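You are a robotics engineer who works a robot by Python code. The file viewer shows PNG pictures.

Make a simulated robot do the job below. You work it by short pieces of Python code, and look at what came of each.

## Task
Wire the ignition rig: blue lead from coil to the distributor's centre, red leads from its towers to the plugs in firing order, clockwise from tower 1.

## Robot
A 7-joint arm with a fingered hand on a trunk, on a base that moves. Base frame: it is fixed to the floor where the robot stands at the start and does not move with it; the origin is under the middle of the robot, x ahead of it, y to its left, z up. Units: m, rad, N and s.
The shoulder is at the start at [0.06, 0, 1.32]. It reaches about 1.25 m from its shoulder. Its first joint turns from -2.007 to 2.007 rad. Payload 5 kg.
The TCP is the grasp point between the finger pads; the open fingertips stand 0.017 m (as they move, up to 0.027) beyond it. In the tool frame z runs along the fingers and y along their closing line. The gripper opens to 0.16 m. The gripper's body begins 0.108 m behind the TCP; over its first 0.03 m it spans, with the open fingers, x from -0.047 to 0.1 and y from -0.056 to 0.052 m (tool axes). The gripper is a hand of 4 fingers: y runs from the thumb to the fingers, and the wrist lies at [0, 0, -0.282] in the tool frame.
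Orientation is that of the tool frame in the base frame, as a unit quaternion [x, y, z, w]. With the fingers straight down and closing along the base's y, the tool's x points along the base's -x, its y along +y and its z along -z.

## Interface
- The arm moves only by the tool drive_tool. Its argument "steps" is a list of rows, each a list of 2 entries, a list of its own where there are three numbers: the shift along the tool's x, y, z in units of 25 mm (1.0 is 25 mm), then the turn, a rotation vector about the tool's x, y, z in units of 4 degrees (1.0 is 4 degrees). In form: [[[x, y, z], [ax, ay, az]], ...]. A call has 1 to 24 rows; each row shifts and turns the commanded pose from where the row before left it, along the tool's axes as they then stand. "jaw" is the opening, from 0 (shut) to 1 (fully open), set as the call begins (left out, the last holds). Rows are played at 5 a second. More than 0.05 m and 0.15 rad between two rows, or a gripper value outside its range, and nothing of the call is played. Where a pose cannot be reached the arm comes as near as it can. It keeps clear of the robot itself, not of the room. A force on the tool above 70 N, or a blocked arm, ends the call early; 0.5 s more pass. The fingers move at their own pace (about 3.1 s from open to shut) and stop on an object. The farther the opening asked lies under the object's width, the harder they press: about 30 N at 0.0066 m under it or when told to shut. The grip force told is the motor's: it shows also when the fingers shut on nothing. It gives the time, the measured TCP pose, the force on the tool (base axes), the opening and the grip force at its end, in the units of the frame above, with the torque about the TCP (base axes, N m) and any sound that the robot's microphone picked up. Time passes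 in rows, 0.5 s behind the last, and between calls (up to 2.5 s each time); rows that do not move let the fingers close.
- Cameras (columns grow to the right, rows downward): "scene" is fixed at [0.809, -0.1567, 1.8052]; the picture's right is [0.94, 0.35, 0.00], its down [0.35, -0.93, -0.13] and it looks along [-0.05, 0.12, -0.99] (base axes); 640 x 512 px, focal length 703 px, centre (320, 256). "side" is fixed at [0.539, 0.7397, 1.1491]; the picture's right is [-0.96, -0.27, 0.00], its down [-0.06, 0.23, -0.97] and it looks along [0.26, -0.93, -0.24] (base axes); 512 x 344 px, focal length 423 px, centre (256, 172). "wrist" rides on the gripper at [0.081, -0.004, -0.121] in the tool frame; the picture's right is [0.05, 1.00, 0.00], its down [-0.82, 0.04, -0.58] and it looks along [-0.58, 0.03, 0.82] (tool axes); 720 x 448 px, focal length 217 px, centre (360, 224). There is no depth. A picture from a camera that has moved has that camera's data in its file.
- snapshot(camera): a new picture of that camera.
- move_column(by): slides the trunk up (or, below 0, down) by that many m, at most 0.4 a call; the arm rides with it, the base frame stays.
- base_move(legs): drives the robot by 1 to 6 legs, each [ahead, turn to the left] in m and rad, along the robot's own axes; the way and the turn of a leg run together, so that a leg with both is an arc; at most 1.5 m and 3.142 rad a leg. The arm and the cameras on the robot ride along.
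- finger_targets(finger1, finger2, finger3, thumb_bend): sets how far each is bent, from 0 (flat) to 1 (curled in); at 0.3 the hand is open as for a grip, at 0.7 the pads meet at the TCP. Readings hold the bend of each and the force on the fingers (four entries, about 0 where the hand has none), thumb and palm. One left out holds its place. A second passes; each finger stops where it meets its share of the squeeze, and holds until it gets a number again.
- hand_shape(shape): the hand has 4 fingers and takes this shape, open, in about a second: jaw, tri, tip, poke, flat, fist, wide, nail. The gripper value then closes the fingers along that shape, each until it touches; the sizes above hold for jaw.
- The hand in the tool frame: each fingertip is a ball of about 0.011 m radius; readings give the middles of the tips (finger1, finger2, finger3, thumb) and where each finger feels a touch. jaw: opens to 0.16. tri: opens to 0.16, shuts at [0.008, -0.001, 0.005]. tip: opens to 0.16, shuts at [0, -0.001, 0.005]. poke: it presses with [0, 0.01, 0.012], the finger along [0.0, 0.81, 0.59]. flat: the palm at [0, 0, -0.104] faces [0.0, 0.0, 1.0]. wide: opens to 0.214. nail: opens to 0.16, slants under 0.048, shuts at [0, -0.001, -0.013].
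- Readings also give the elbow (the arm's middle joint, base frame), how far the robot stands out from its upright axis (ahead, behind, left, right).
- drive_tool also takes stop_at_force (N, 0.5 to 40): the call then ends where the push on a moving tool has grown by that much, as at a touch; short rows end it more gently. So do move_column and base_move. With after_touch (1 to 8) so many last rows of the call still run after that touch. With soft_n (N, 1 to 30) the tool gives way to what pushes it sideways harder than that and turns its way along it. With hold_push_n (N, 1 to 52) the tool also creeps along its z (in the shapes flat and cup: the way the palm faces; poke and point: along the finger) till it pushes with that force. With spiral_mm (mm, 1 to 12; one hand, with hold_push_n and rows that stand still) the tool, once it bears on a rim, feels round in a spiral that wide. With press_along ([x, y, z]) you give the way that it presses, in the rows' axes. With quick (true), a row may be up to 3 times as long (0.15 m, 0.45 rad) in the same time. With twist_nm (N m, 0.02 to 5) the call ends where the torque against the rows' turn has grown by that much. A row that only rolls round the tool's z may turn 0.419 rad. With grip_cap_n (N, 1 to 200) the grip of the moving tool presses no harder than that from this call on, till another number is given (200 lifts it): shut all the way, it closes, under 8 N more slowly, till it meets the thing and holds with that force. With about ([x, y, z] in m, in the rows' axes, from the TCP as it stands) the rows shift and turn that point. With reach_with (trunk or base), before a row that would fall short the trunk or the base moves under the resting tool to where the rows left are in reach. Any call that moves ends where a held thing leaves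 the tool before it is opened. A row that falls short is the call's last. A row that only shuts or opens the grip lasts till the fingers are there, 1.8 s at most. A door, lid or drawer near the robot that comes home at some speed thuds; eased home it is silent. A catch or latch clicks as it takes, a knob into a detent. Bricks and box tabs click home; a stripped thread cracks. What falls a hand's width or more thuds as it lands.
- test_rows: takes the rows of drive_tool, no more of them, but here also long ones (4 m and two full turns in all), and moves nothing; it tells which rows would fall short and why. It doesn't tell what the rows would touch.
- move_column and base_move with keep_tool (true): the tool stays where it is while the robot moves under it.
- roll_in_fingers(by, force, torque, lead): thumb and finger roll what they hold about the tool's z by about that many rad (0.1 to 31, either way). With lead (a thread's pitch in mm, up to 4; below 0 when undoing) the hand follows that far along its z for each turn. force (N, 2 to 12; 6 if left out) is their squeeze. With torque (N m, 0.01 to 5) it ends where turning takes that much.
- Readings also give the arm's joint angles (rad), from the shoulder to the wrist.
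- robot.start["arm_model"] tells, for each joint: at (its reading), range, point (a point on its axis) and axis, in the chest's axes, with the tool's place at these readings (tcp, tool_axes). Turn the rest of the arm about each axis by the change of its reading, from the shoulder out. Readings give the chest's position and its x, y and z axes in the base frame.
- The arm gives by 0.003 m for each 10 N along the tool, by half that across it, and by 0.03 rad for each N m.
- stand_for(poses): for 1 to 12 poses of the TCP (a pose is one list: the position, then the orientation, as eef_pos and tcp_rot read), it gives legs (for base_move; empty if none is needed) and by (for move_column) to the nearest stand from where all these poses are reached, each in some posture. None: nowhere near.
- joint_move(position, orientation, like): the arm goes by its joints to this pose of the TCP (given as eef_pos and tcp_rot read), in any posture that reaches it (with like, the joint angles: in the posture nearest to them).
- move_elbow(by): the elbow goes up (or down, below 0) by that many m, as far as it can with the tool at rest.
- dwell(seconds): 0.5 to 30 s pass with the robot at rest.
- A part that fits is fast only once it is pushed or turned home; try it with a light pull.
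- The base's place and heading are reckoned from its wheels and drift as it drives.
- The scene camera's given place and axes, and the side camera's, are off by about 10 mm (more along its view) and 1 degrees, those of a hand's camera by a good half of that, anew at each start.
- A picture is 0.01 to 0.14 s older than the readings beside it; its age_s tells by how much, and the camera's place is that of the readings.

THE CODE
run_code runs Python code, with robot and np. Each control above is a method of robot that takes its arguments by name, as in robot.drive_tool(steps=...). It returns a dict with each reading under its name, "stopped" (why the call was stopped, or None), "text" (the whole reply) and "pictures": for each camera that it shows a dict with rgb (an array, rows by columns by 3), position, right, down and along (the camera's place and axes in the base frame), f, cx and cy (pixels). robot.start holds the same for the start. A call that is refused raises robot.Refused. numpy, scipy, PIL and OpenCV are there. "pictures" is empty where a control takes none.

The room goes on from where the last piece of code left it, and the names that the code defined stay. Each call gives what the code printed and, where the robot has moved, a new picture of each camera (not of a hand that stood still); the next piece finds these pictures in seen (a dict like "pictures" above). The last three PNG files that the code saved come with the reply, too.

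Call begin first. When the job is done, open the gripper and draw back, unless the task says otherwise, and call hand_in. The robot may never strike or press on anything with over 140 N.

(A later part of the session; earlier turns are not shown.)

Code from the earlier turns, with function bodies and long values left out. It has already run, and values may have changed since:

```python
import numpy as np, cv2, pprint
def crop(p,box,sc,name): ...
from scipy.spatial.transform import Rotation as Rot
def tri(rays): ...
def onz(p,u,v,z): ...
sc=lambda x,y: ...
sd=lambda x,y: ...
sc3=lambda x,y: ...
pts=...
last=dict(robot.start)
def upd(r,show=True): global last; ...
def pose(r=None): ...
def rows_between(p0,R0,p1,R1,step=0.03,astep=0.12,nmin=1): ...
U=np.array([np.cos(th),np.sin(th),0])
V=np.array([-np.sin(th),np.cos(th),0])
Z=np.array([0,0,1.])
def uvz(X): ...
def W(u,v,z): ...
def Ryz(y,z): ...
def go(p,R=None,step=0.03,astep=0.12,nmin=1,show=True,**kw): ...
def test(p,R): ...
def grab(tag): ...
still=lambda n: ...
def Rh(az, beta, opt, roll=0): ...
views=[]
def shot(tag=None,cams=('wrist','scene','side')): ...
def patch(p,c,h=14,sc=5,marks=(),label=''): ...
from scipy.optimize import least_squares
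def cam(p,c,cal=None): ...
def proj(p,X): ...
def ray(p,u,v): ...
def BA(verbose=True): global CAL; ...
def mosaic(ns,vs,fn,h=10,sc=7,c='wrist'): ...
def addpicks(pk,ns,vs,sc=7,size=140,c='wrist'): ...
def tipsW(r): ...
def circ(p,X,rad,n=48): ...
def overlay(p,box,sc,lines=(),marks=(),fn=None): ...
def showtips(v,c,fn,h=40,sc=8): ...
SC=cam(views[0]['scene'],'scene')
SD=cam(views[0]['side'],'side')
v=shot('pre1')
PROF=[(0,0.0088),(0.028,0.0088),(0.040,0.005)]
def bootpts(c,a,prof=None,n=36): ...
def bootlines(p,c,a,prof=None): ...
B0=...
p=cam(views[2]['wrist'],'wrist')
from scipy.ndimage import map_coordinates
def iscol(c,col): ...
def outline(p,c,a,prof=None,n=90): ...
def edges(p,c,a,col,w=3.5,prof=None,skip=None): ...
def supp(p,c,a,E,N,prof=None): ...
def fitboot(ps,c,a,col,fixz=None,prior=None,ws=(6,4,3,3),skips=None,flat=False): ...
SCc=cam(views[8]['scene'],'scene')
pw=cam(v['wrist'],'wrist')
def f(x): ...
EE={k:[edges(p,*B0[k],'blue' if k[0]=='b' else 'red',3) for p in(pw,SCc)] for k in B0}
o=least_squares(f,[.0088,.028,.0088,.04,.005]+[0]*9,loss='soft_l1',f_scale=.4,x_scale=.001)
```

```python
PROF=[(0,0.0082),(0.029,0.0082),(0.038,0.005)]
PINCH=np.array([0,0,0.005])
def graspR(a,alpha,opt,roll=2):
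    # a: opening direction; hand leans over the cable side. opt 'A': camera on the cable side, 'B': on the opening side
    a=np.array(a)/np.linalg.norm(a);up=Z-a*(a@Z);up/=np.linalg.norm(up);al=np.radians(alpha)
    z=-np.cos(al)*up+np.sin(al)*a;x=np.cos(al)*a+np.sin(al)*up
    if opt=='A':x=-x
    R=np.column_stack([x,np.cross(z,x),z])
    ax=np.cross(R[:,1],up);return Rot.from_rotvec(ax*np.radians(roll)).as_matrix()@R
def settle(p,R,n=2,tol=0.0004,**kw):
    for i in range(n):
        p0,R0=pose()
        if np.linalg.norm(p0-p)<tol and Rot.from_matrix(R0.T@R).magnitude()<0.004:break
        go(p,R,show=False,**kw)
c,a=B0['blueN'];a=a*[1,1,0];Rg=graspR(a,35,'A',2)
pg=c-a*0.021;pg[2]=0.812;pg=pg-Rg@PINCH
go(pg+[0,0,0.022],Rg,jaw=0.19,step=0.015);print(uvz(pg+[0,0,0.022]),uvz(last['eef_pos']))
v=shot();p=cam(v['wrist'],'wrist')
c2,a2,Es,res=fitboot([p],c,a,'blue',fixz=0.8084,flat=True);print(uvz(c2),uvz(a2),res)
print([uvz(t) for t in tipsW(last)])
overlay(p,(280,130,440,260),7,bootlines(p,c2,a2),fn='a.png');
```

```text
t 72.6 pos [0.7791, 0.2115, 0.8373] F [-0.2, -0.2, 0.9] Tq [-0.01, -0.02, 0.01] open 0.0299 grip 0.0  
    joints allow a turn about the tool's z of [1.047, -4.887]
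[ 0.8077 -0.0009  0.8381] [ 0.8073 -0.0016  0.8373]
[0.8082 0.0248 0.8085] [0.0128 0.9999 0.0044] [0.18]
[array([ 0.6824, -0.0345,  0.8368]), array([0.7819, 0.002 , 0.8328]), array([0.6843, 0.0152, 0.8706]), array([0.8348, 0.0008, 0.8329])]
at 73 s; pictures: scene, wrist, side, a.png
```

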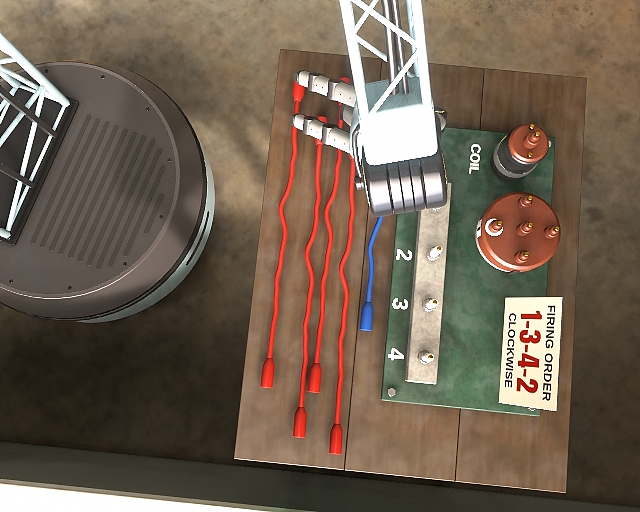

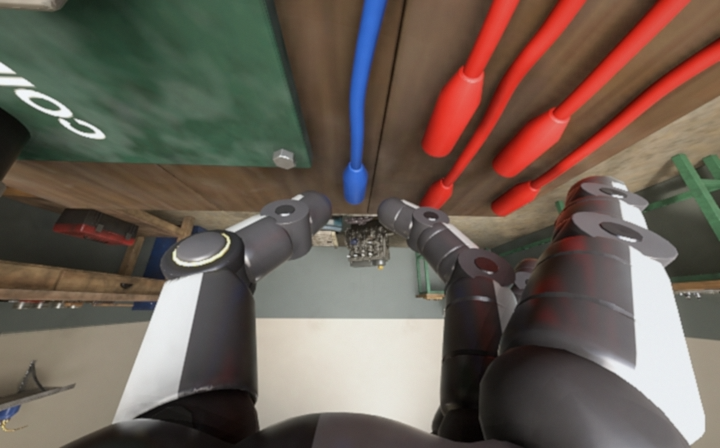

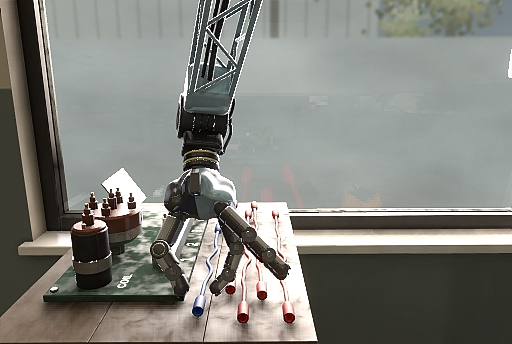

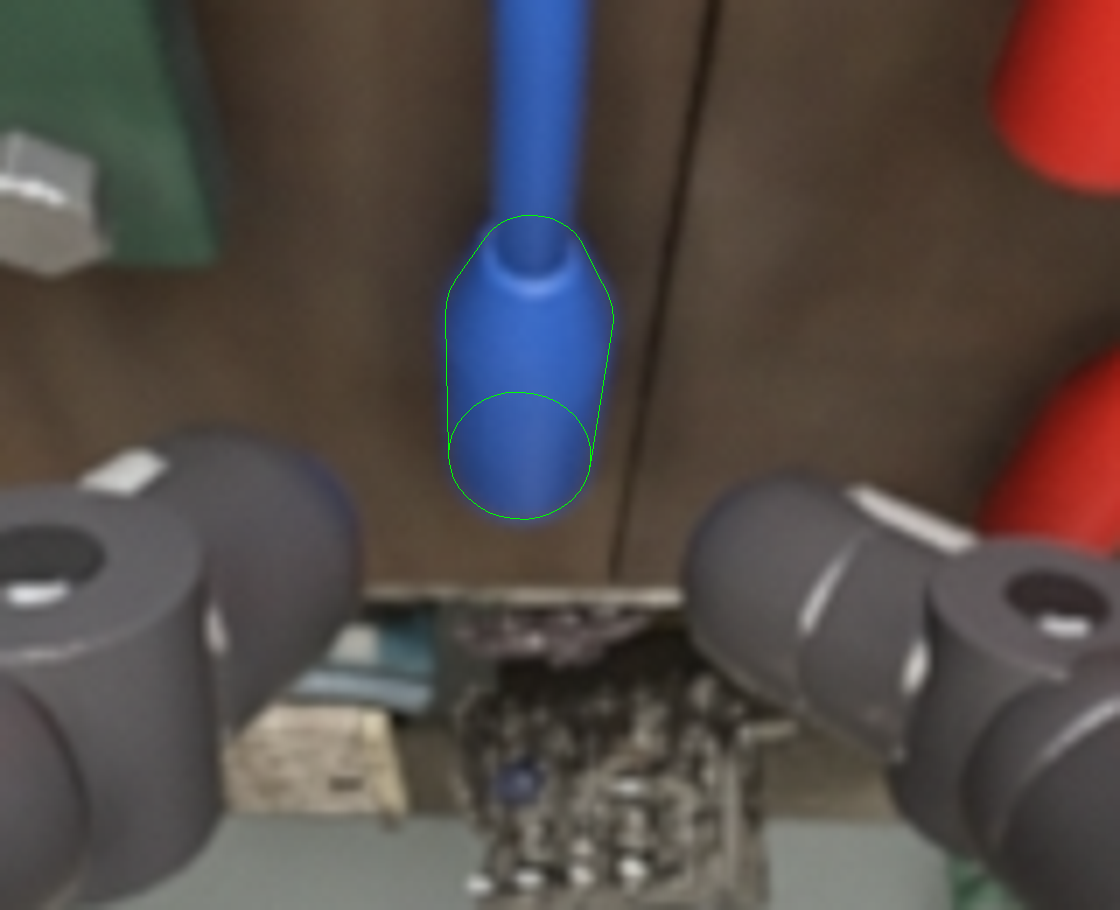

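```python
r=go(pg+[0,0,-0.003],Rg,step=0.003,stop_at_force=3)
print(r['text']);print([uvz(t) for t in tipsW(last)])
```

```text
t 75.3 pos [0.7811, 0.2123, 0.8205] F [0.4, -0.1, 1.7] Tq [0.03, -0.05, 0.0] open 0.0306 grip 0.0 STOP stopped in row 8: the force on the tool changed by as much as was asked; the commanded pose now lies on the row's line, as far along as the tool got
    touch [None, None, None, [0.0086, -0.0304, 0.0184]]
    joints allow a turn about the tool's z of [1.047, -4.887]
    stopped in row 8 the force on the tool changed by as much as was asked; the commanded pose now lies on the row's line, as far along as the tool got
clock: 75.3
eef_pos: [0.7811, 0.2123, 0.8205]
tcp_rot: [0.756, -0.581, -0.249, -0.171]
contact_force: [0.4, -0.1, 1.7]
ft_torque: [0.03, -0.05, 0.0]
opening: 0.0306
finger_force: 0.0
shape: tip
bend: [0.01, 0.63, 0.01, 0.62]
finger forces: [0.0, 0.0, 0.0, 0.1, 1.7, 0.0]
fingertips: [[0.0296, 0.1249, -0.0146], [0.0001, 0.0252, 0.0063], [-0.0305, 0.1241, -0.0143], [0.0001, -0.0276, 0.004]]
touch: [-, -, -, [0.0086, -0.0304, 0.0184]]
joint angles: [-0.67, 1.375, -0.757, 1.733, 1.649, 1.34, 1.854]
elbow: [0.6084, 0.2856, 1.3854]
joints allow a turn about the tool's z of: [1.047, -4.887]
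trunk travel left (down, up): [-0.675, 0.315]
robot x, y, heading: [0.14, 0.0008, -0.003]
stands out: [0.754, 0.31, 0.382, 0.35]
chest position: [0.1393, 0.0004, 1.3209]
chest axes: [[1.0, 0.0002, -0.0001], [-0.0002, 1.0, -0.0002], [0.0001, 0.0002, 1.0]]
stopped in row 8: the force on the tool changed by as much as was asked; the commanded pose now lies on the row's line, as far along as the tool got
[array([ 0.6845, -0.0343,  0.8193]), array([0.7841, 0.0021, 0.8161]), array([0.6862, 0.015 , 0.8535]), array([0.8369, 0.001 , 0.8163])]
at 75 s; pictures: scene, wrist, side
```

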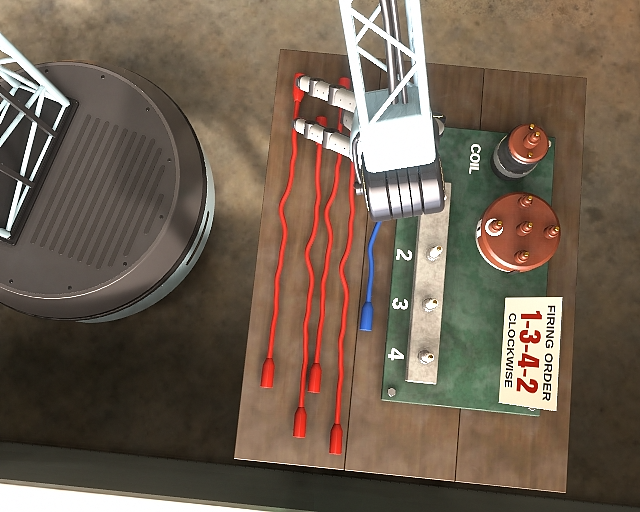

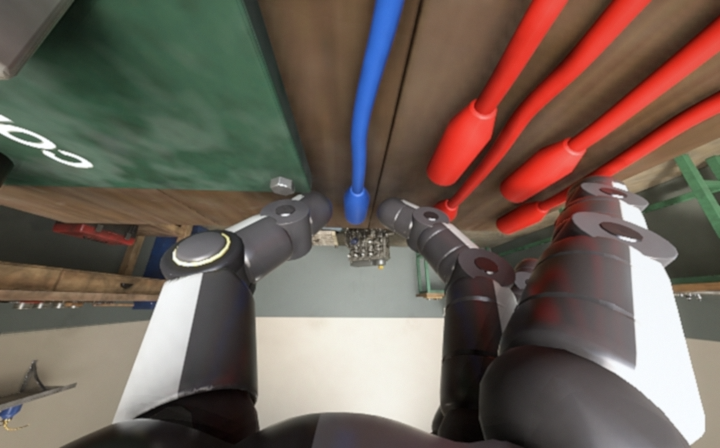

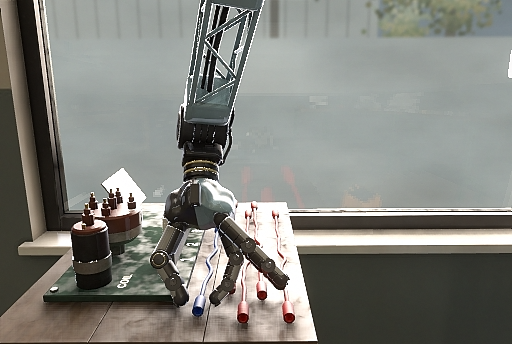

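```python
def info(r=None):
    r=r or last
    print('  uvz',uvz(r['eef_pos']),'F',uvz(r.get('mean force',r['contact_force'])).round(2),'open',r['opening'],'grip',r['finger_force'],'ff',r['finger forces'],'touch',r.get('touch'),'tips',r['fingertips'][1],r['fingertips'][3],r['stopped'] or '')
    for k in r:
        if 'sound' in k or 'hear' in k: print('  ',k,r[k])
pt=pg.copy();pt[2]=0.8205
go(pt,Rg,show=False);info()
upd(robot.drive_tool(steps=still(8),jaw=0.0,grip_cap_n=15),False);info()
v=shot();info()
p=cam(v['wrist'],'wrist')
overlay(p,(280,160,440,260),7,bootlines(p,c2,a2),fn='a.png');
p=cam(v['side'],'side');overlay(p,(150,260,260,335),10,bootlines(p,c2,a2),fn='b.png');
```

```text
uvz [ 0.8078 -0.0018  0.8218] F [0.55 0.89 1.  ] open 0.0307 grip 0.0 ff [0.0, 0.1, 0.0, 0.1, 1.5, 0.0] touch [None, None, None, [0.0079, -0.0306, 0.0193]] tips [0.0001, 0.0252, 0.0063] [0.0001, -0.0276, 0.004] 
  uvz [ 0.8077 -0.0019  0.8221] F [ 0.29 -0.05  1.95] open 0.008 grip 4.8 ff [0.0, 4.4, 0.0, 0.0, 4.0, 0.1] touch [None, [0.0033, 0.007, 0.0091], None, [0.0027, -0.008, 0.0082]] tips [0.0, 0.0128, 0.0052] [0.0002, -0.0183, 0.004] 
  uvz [ 0.8077 -0.0019  0.8221] F [ 0.06 -0.11  2.78] open 0.008 grip 4.9 ff [0.0, 4.4, 0.0, 0.1, 4.0, 0.0] touch [None, [0.003, 0.0076, 0.0084], None, [0.0024, -0.0083, 0.0083]] tips [0.0, 0.0128, 0.0052] [0.0002, -0.0183, 0.004]
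at 79 s; pictures: scene, wrist, side, a.png, b.png
```

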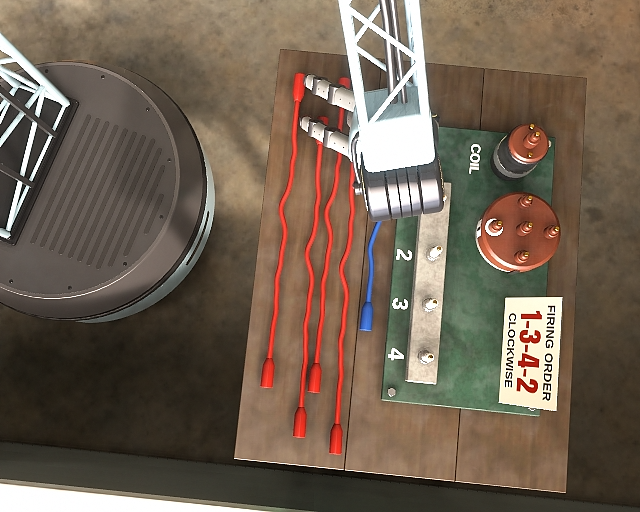

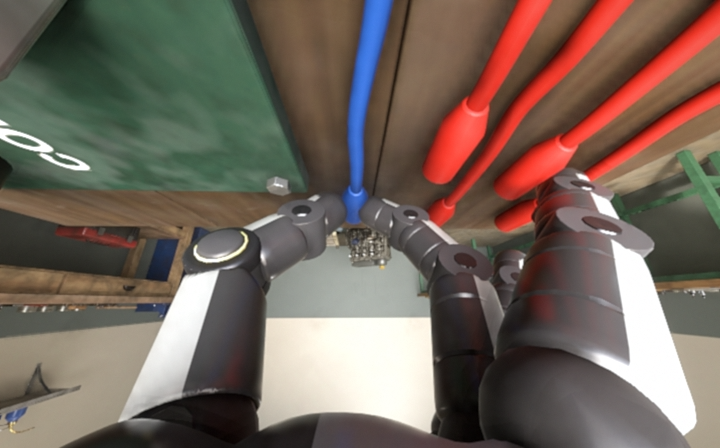

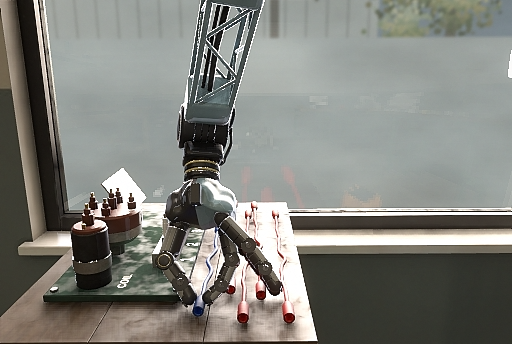

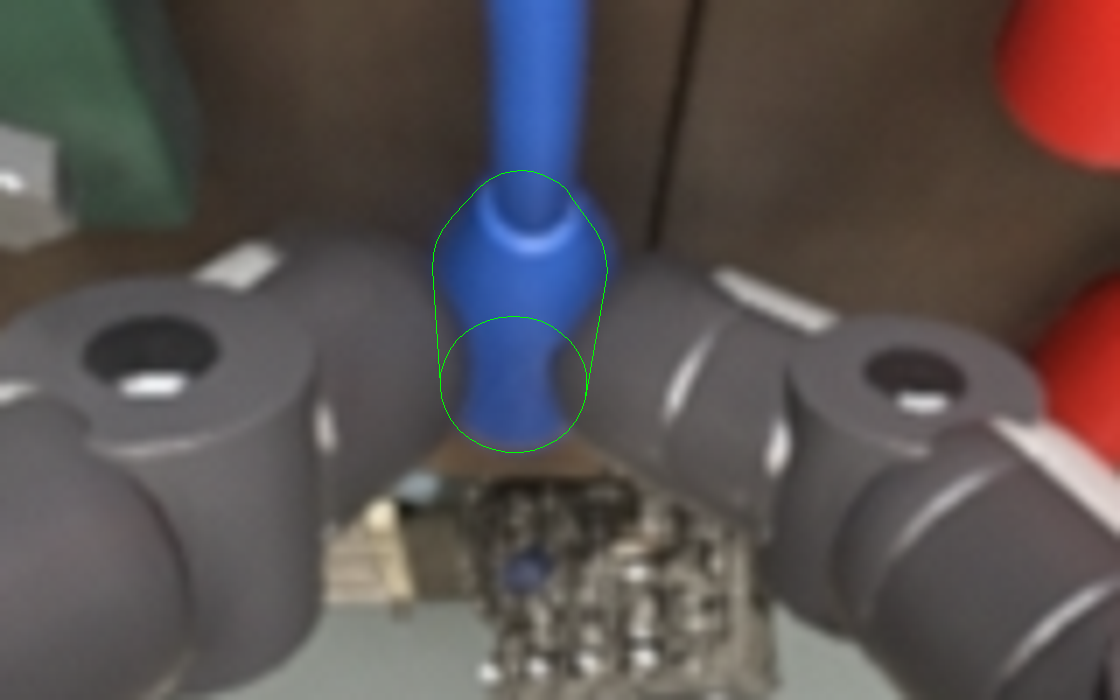

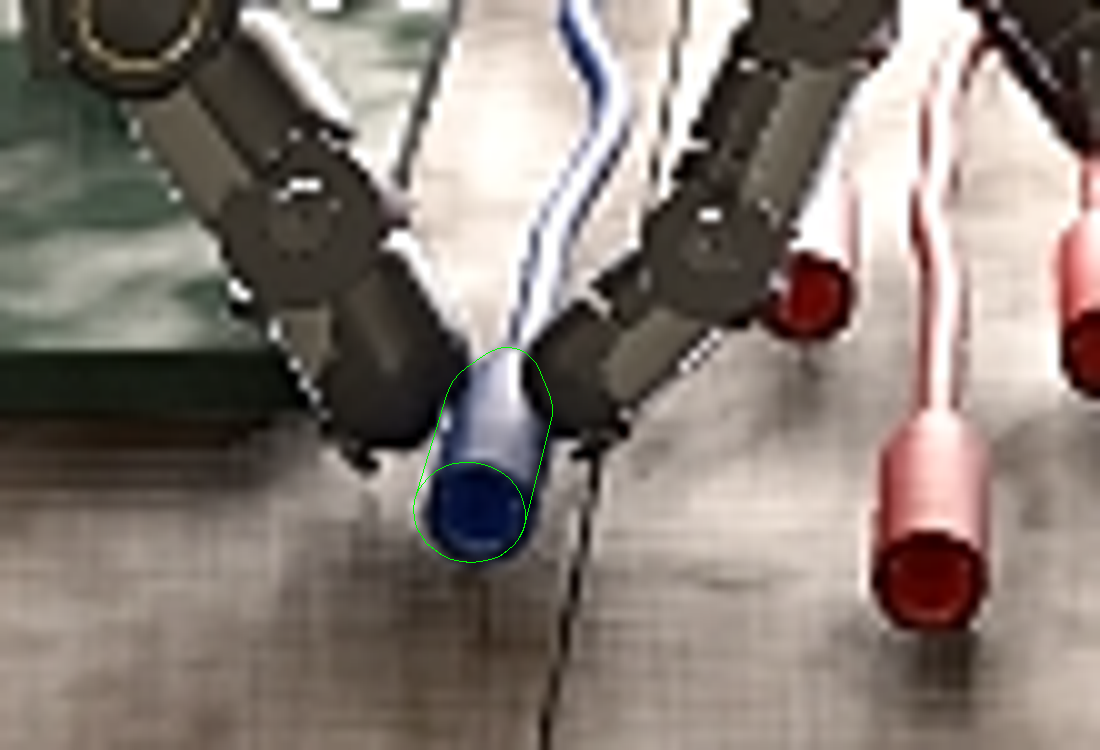

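```python
p0,R0=pose()
go(p0+[0,0,0.02],Rg,step=0.004,show=False);info()
upd(robot.drive_tool(steps=still(5),jaw=0.0,grip_cap_n=15),False);info()
v=shot();info()
p=cam(v['wrist'],'wrist')
overlay(p,(280,160,440,260),7,fn='a.png');
p=cam(v['side'],'side');overlay(p,(150,250,260,325),10,fn='b.png');
```

```text
uvz [ 0.8052 -0.0012  0.8317] F [ 0.22 -1.1  -1.  ] open 0.0 grip 6.5 ff [0.0, 0.0, 0.0, 0.0, 0.0, 0.1] touch None tips [0.0001, 0.0079, 0.0068] [-0.0002, -0.0119, 0.0046] stopped in row 6: the held thing left the tool; the commanded pose is now the measured one
  uvz [ 0.8053 -0.0012  0.8317] F [-0.03 -0.    0.28] open 0.0 grip 14.9 ff [0.1, 0.0, 0.1, 0.0, 0.0, 0.0] touch None tips [-0.0001, 0.006, 0.0061] [0.0, -0.0112, 0.0034] 
  uvz [ 0.8053 -0.0011  0.8317] F [-0.02  0.41  0.68] open 0.0 grip 15.0 ff [0.1, 0.1, 0.0, 0.1, 0.1, 0.0] touch None tips [-0.0001, 0.006, 0.0061] [0.0, -0.0112, 0.0034]
at 83 s; pictures: scene, wrist, side, a.png, b.png
```

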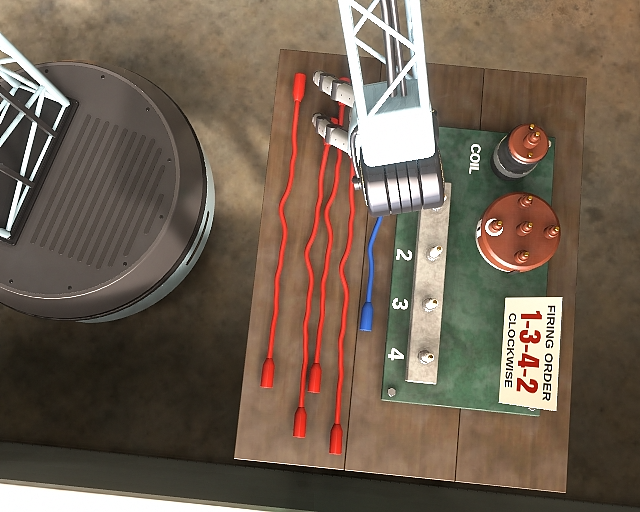

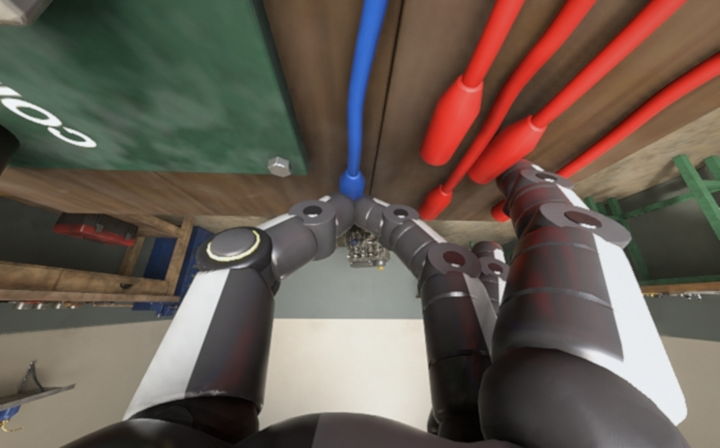

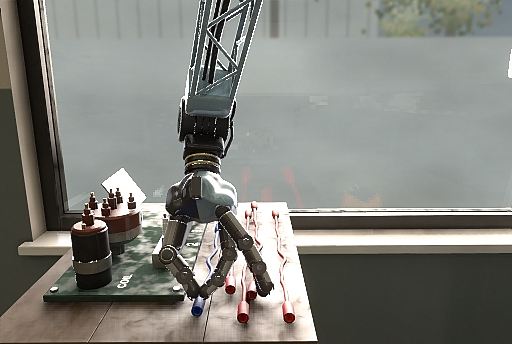

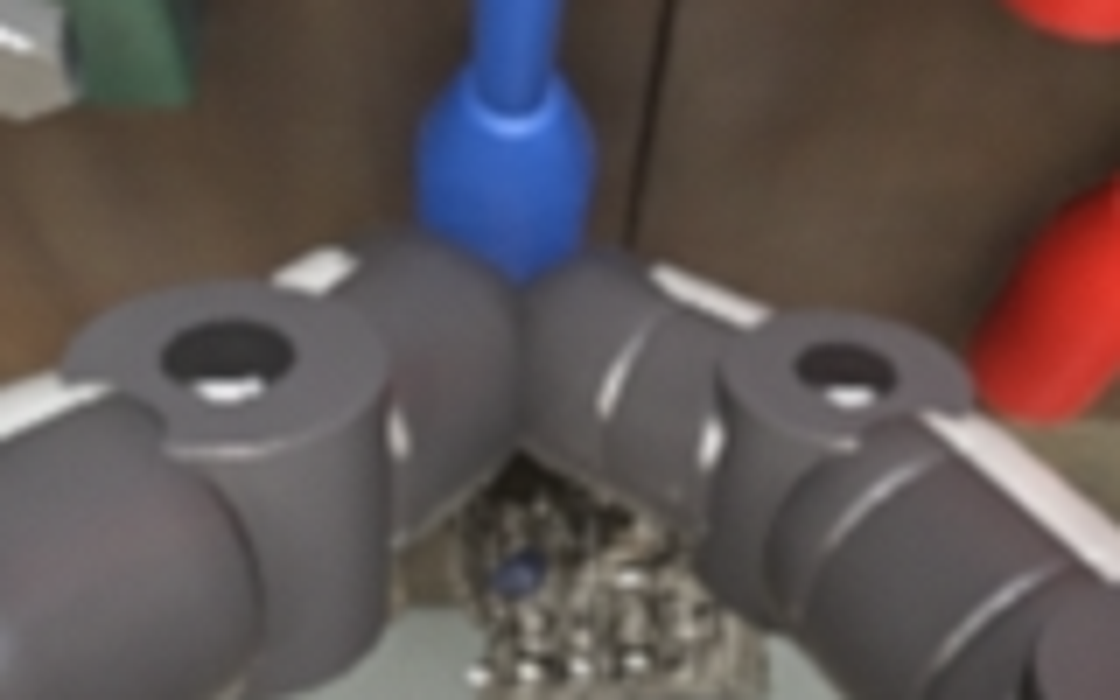

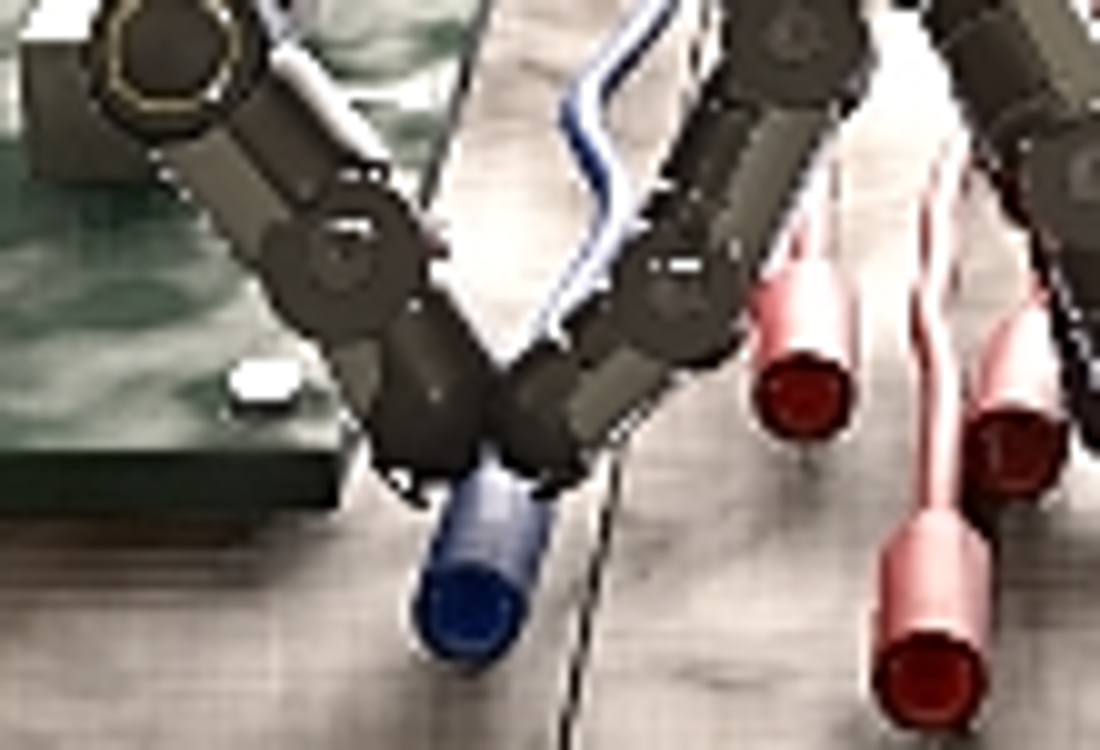

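```python
p0,R0=pose()
go(p0+[0,0,0.02],jaw=0.19,show=False)
Rg=graspR(V,0,'A',0)
go(W(0.806,0.002,0.85),Rg,show=False);info()
v=shot();p=cam(v['wrist'],'wrist')
c2,a2,Es,res=fitboot([p,cam(v['side'],'side')],c2,a2,'blue',fixz=0.8084,flat=True);print(uvz(c2),uvz(a2),res)
overlay(p,(280,130,440,260),7,bootlines(p,c2,a2),fn='a.png');
def servo(p,R,n=3,tol=0.0005,**kw):
    # closed loop on the readings, to take out the joints' play
    for i in range(n):
        p0,R0=pose()
        if np.linalg.norm(p0-p)<tol and Rot.from_matrix(R0.T@R).magnitude()<0.005:break
        r=go(p,R,show=False,**kw)
        if r['stopped']:break
```

```text
uvz [0.8062 0.0009 0.8495] F [ 0.24 -0.27 -0.1 ] open 0.0286 grip 0.0 ff [0.0, 0.0, 0.0, 0.1, 0.0, 0.0] touch None tips [-0.0002, 0.0266, 0.0075] [-0.0003, -0.0285, 0.004] 
[0.8089 0.0244 0.8089] [0.0179 0.9998 0.0016] [0.24, 0.18]
at 86 s; pictures: scene, wrist, side, a.png
```

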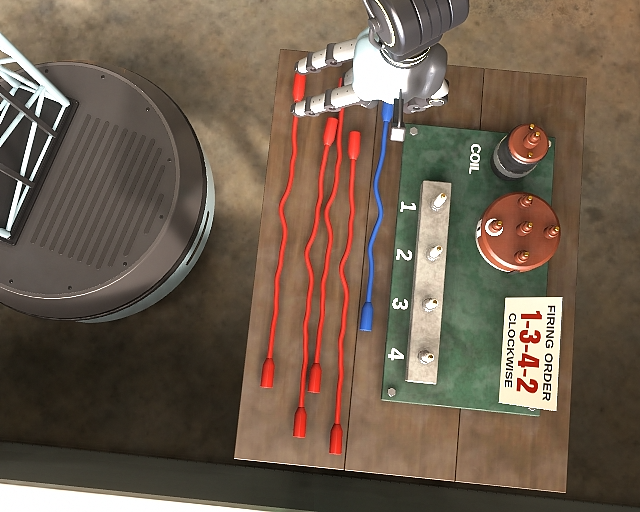

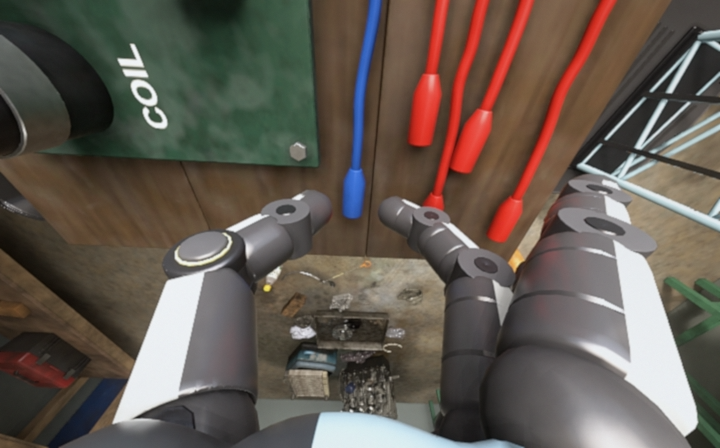

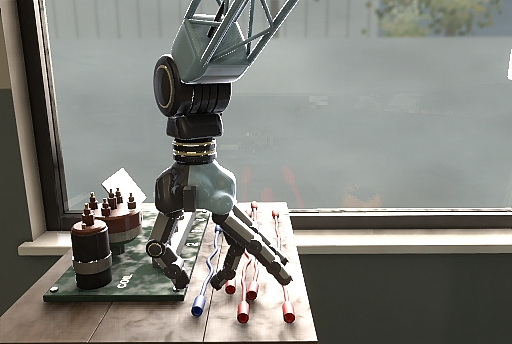

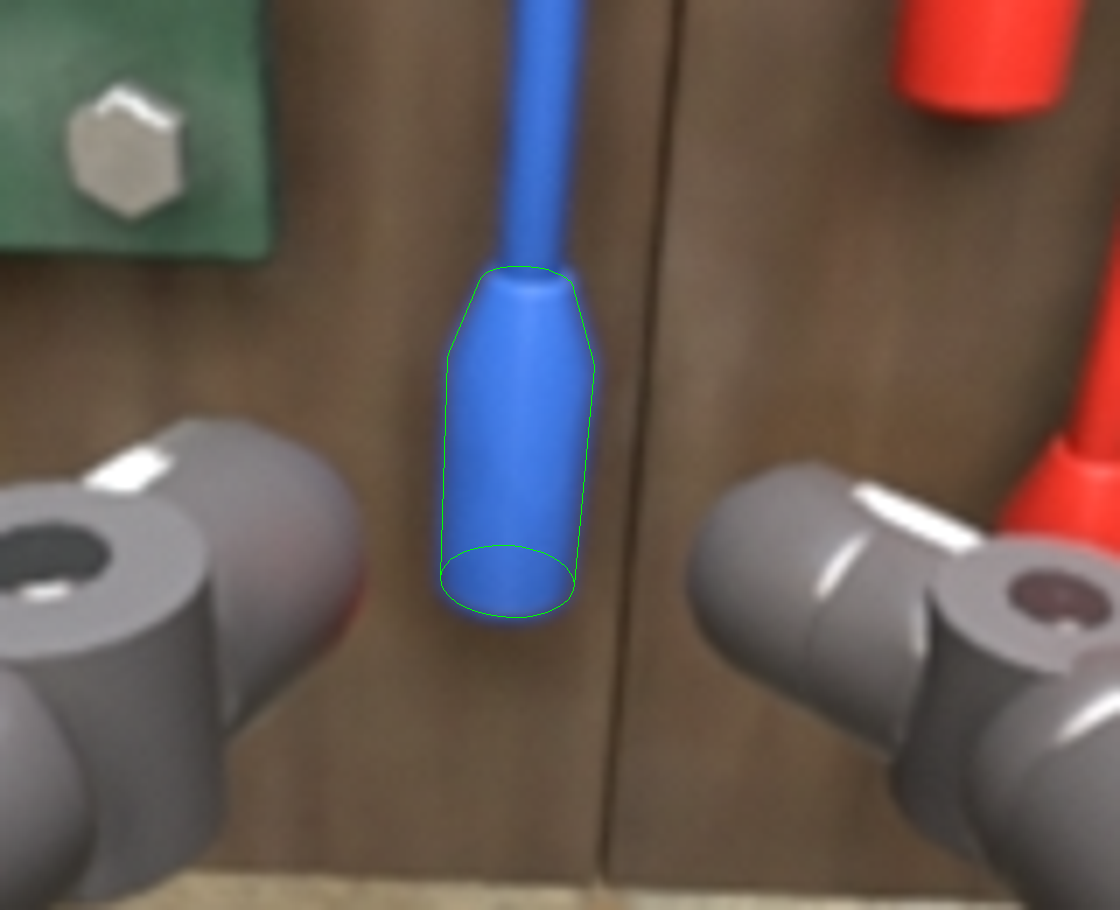

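```python
pg=c2-a2*0.020;pg[2]=0.826
go(pg,Rg,step=0.008,jaw=0.165,show=False);servo(pg,Rg);info()
pg[2]=0.814
r=go(pg,Rg,step=0.002,stop_at_force=2.5,show=False);info()
upd(robot.drive_tool(steps=still(6),jaw=0.05,grip_cap_n=10),False);info()
v=shot();info();print(last['fingertips'])
p=cam(v['wrist'],'wrist')
overlay(p,(280,160,440,260),7,fn='a.png');
p=cam(v['side'],'side');overlay(p,(150,250,260,325),10,fn='b.png');
```

```text
uvz [0.8068 0.0046 0.827 ] F [0.22 0.04 0.3 ] open 0.026 grip 0.0 ff [0.0, 0.0, 0.0, 0.0, 0.1, 0.0] touch None tips [0.0, 0.0232, 0.0061] [-0.0006, -0.0252, 0.0045] 
  uvz [0.8086 0.0063 0.8192] F [ 0.7  -1.23  1.3 ] open 0.0261 grip 0.0 ff [0.0, 0.0, 0.0, 0.0, 0.9, 0.0] touch [None, None, None, [0.0027, -0.0292, 0.0187]] tips [0.0, 0.0232, 0.0061] [-0.0006, -0.0252, 0.0045] stopped in row 6: the force on the tool changed by as much as was asked; the commanded pose now lies on the row's line, as far along as the tool got
  uvz [0.8083 0.0064 0.8189] F [0.26 0.03 0.44] open 0.0137 grip 10.5 ff [0.1, 7.8, 0.1, 0.0, 7.4, 0.0] touch [None, [0.0002, 0.0061, 0.0055], None, [0.0006, -0.009, 0.0066]] tips [0.0001, 0.0151, 0.0046] [0.0001, -0.0186, 0.0034] 
  uvz [0.8083 0.0063 0.8189] F [ 0.2  -0.07 -0.09] open 0.0137 grip 10.0 ff [0.0, 7.8, 0.1, 0.0, 7.3, 0.0] touch [None, [-0.0002, 0.0066, 0.0059], None, [-0.0007, -0.0089, 0.0067]] tips [0.0001, 0.0151, 0.0046] [0.0001, -0.0186, 0.0034] 
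[[0.0298, 0.1, 0.0035], [0.0001, 0.0151, 0.0046], [-0.0295, 0.1002, 0.0019], [0.0001, -0.0186, 0.0034]]
at 93 s; pictures: scene, wrist, side, a.png, b.png
```

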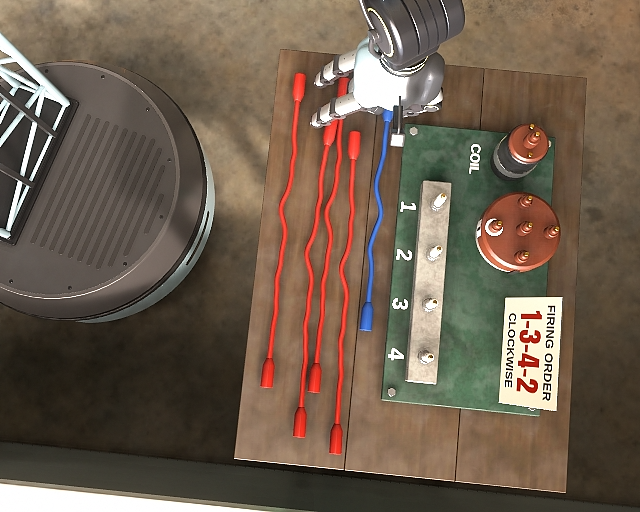

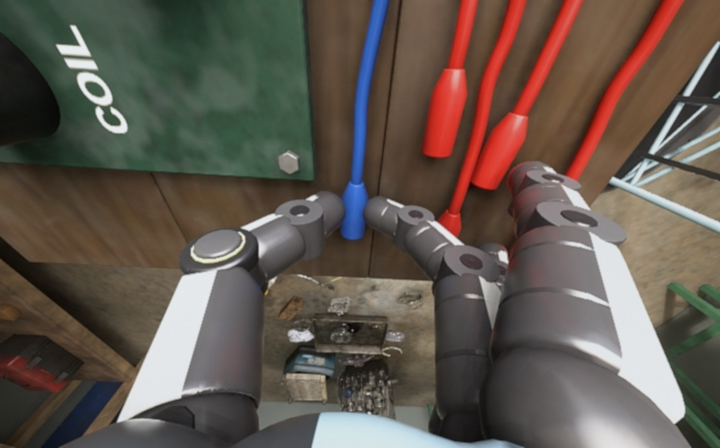

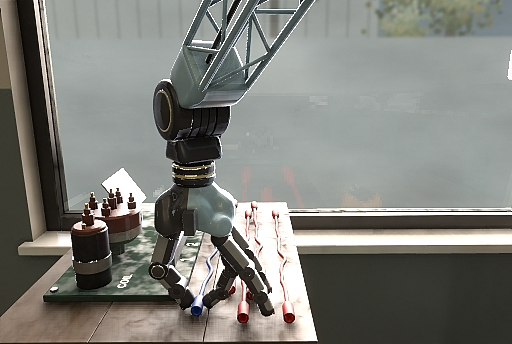

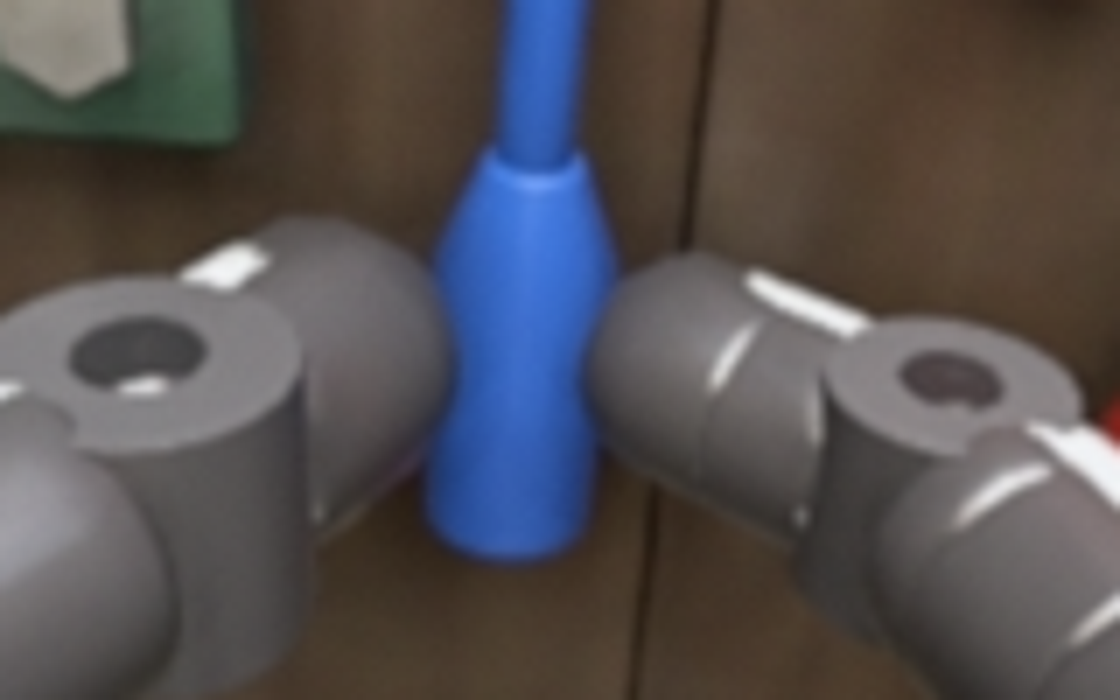

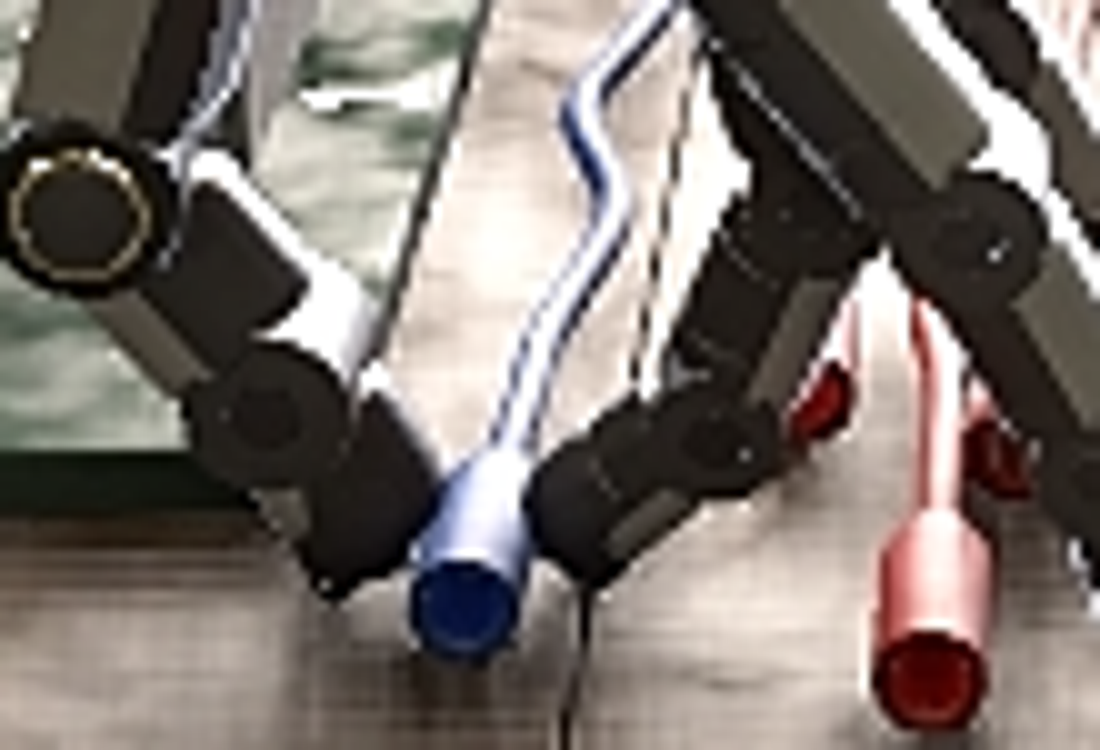

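```python
upd(robot.finger_targets(finger1=0.0,finger3=0.0),False);info();print(last['fingertips'],last['bend'])
upd(robot.dwell(seconds=1),False);info()
p0,R0=pose()
go(p0+[0,0,0.02],Rg,step=0.004,show=False);info();print(last['fingertips'],last['bend'])
v=shot();info()
p=cam(v['wrist'],'wrist')
overlay(p,(280,160,440,260),7,fn='a.png');
p=cam(v['side'],'side');overlay(p,(150,250,260,325),10,fn='b.png');
```

```text
uvz [0.8083 0.0063 0.8189] F [-0.19  0.05 -0.21] open 0.122 grip 7.4 ff [0.0, 7.8, 0.0, 0.0, 7.4, 0.0] touch [None, [0.0002, 0.007, 0.0064], None, [0.0003, -0.0089, 0.0077]] tips [0.0001, 0.0158, 0.0056] [0.0001, -0.0186, 0.0034] 
[[0.0299, 0.1148, -0.0059], [0.0001, 0.0158, 0.0056], [-0.0298, 0.1126, -0.0065], [0.0001, -0.0186, 0.0034]] [0.1, 0.68, 0.12, 0.66]
  uvz [0.8083 0.0063 0.8189] F [ 0.15 -0.01 -0.26] open 0.1229 grip 7.9 ff [0.1, 7.9, 0.1, 0.0, 7.4, 0.0] touch [None, [-0.0002, 0.0076, 0.0059], None, [0.0001, -0.0092, 0.0082]] tips [0.0001, 0.0158, 0.0056] [0.0001, -0.0186, 0.0034] 
  uvz [0.8087 0.0034 0.84  ] F [ 0.21 -0.37 -0.7 ] open 0.1229 grip 7.4 ff [0.0, 7.8, 0.1, 0.1, 7.2, 0.0] touch [None, [-0.0001, 0.0071, 0.0065], None, [-0.0003, -0.0084, 0.0067]] tips [0.0001, 0.0158, 0.0056] [0.0001, -0.0186, 0.0034] 
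[[0.0305, 0.1152, -0.0073], [0.0001, 0.0158, 0.0056], [-0.0303, 0.114, -0.0063], [0.0001, -0.0186, 0.0034]] [0.1, 0.68, 0.11, 0.66]
  uvz [0.8088 0.0034 0.8397] F [-0.16 -0.4  -0.17] open 0.1229 grip 7.4 ff [0.0, 8.0, 0.0, 0.0, 7.2, 0.0] touch [None, [0.0005, 0.0073, 0.0062], None, [0.0002, -0.0087, 0.007]] tips [0.0001, 0.0158, 0.0056] [0.0001, -0.0186, 0.0034]
at 97 s; pictures: scene, wrist, side, a.png, b.png
```

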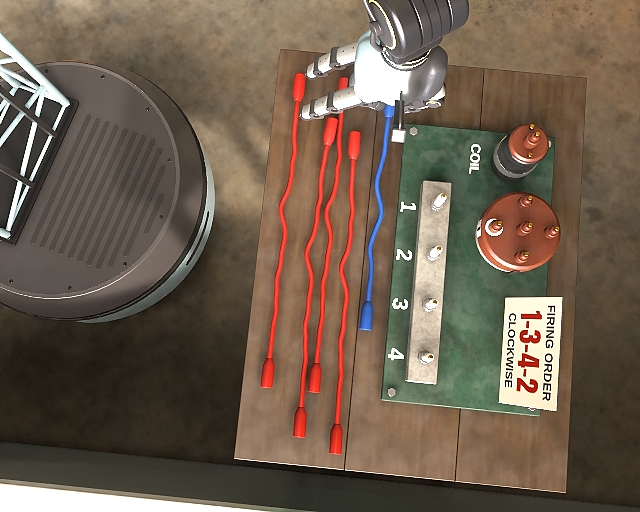

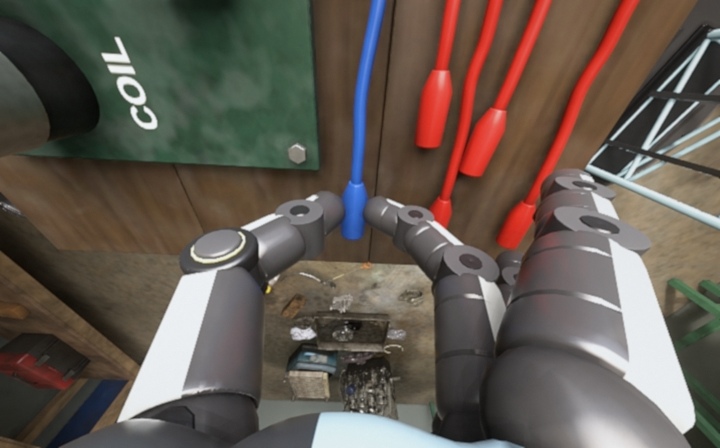

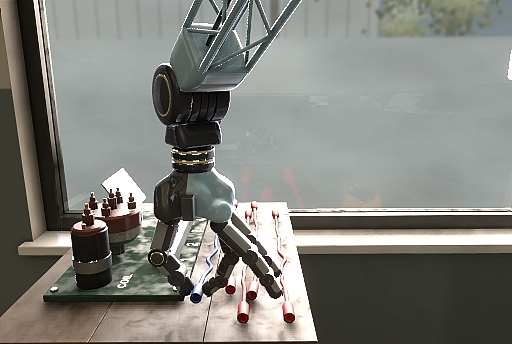

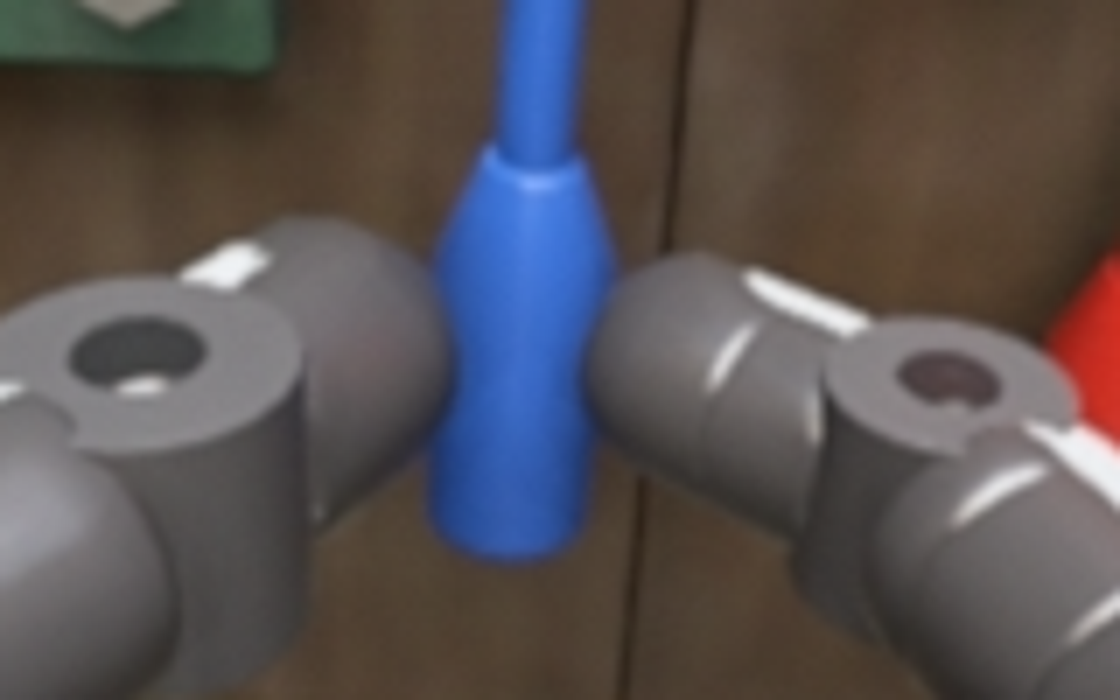

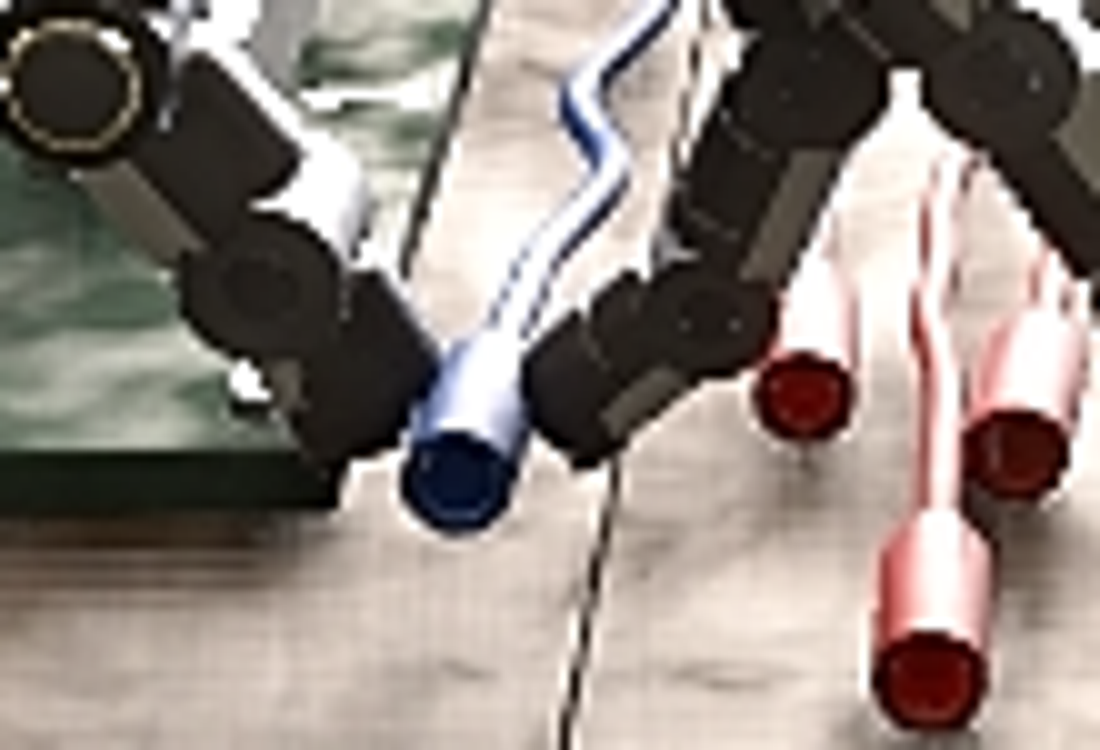

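```python
go(W(0.808,0.0,0.94),Rg,step=0.015,show=False);info()
v=shot();info()
p=cam(v['wrist'],'wrist')
overlay(p,(280,160,440,260),7,fn='a.png');
p=cam(v['side'],'side');overlay(p,(130,170,290,330),6,fn='b.png');
def maskpts(p,col,box=None):
    m=iscol(p['rgb'],col)
    if box: mm=np.zeros_like(m);mm[box[1]:box[3],box[0]:box[2]]=1;m&=mm
    return m
# triangulate the lead: assume it lies in the plane u=0.805
pS=cam(v['scene'],'scene');m=maskpts(pS,'blue')
for y in range(100,335,12):
    xs=np.nonzero(m[y])[0];xs=xs[(xs>340)&(xs<480)]
    if len(xs):
        o,d=ray(pS,xs.mean()+.5,y+.5);best=None
        mw=maskpts(p:=cam(v['wrist'],'wrist'),'blue');dt=cv2.distanceTransform((~mw).astype(np.uint8),cv2.DIST_L2,3)
        t=(0.807-o@U)/(d@U);print(y,xs.mean(),uvz(o+t*d))
```

```text
uvz [0.8082 0.0012 0.9384] F [ 0.34  0.11 -0.1 ] open 0.1229 grip 7.2 ff [0.0, 7.8, 0.0, 0.0, 7.0, 0.0] touch [None, [0.0001, 0.0069, 0.006], None, [0.0002, -0.0086, 0.0072]] tips [0.0001, 0.0158, 0.0056] [0.0001, -0.0186, 0.0034] 
  uvz [0.8086 0.0015 0.938 ] F [ 0.14  0.25 -0.47] open 0.1229 grip 7.6 ff [0.0, 7.7, 0.1, 0.0, 7.2, 0.0] touch [None, [0.0003, 0.007, 0.0062], None, [0.0002, -0.0093, 0.0075]] tips [0.0001, 0.0158, 0.0056] [0.0001, -0.0186, 0.0034] 
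100 393.5 [ 0.807  -0.0383  0.9534]
112 392.0 [ 0.807  -0.0515  0.9463]
124 391.0 [ 0.807  -0.0681  0.9488]
136 388.6 [ 0.807  -0.0758  0.9237]
148 384.4 [ 0.807  -0.0718  0.8565]
160 381.6 [ 0.807  -0.0776  0.8158]
172 380.6 [ 0.807  -0.0964  0.8195]
184 383.3333333333333 [ 0.807  -0.1357  0.9087]
196 384.0 [ 0.807  -0.1597  0.9448]
208 379.6666666666667 [ 0.807  -0.1613  0.8788]
220 375.0 [ 0.807  -0.1615  0.7933]
232 371.0 [ 0.807  -0.1654  0.7118]
244 372.25 [ 0.807  -0.1952  0.7812]
256 372.0 [ 0.807  -0.2162  0.8048]
268 370.0 [ 0.807  -0.2309  0.7825]
280 368.6 [ 0.807  -0.2479  0.7757]
292 367.0 [ 0.807  -0.2645  0.7634]
304 365.5 [ 0.807  -0.2817  0.7536]
316 367.5 [ 0.807  -0.3036  0.8353]
at 100 s; pictures: scene, wrist, side, a.png, b.png
```

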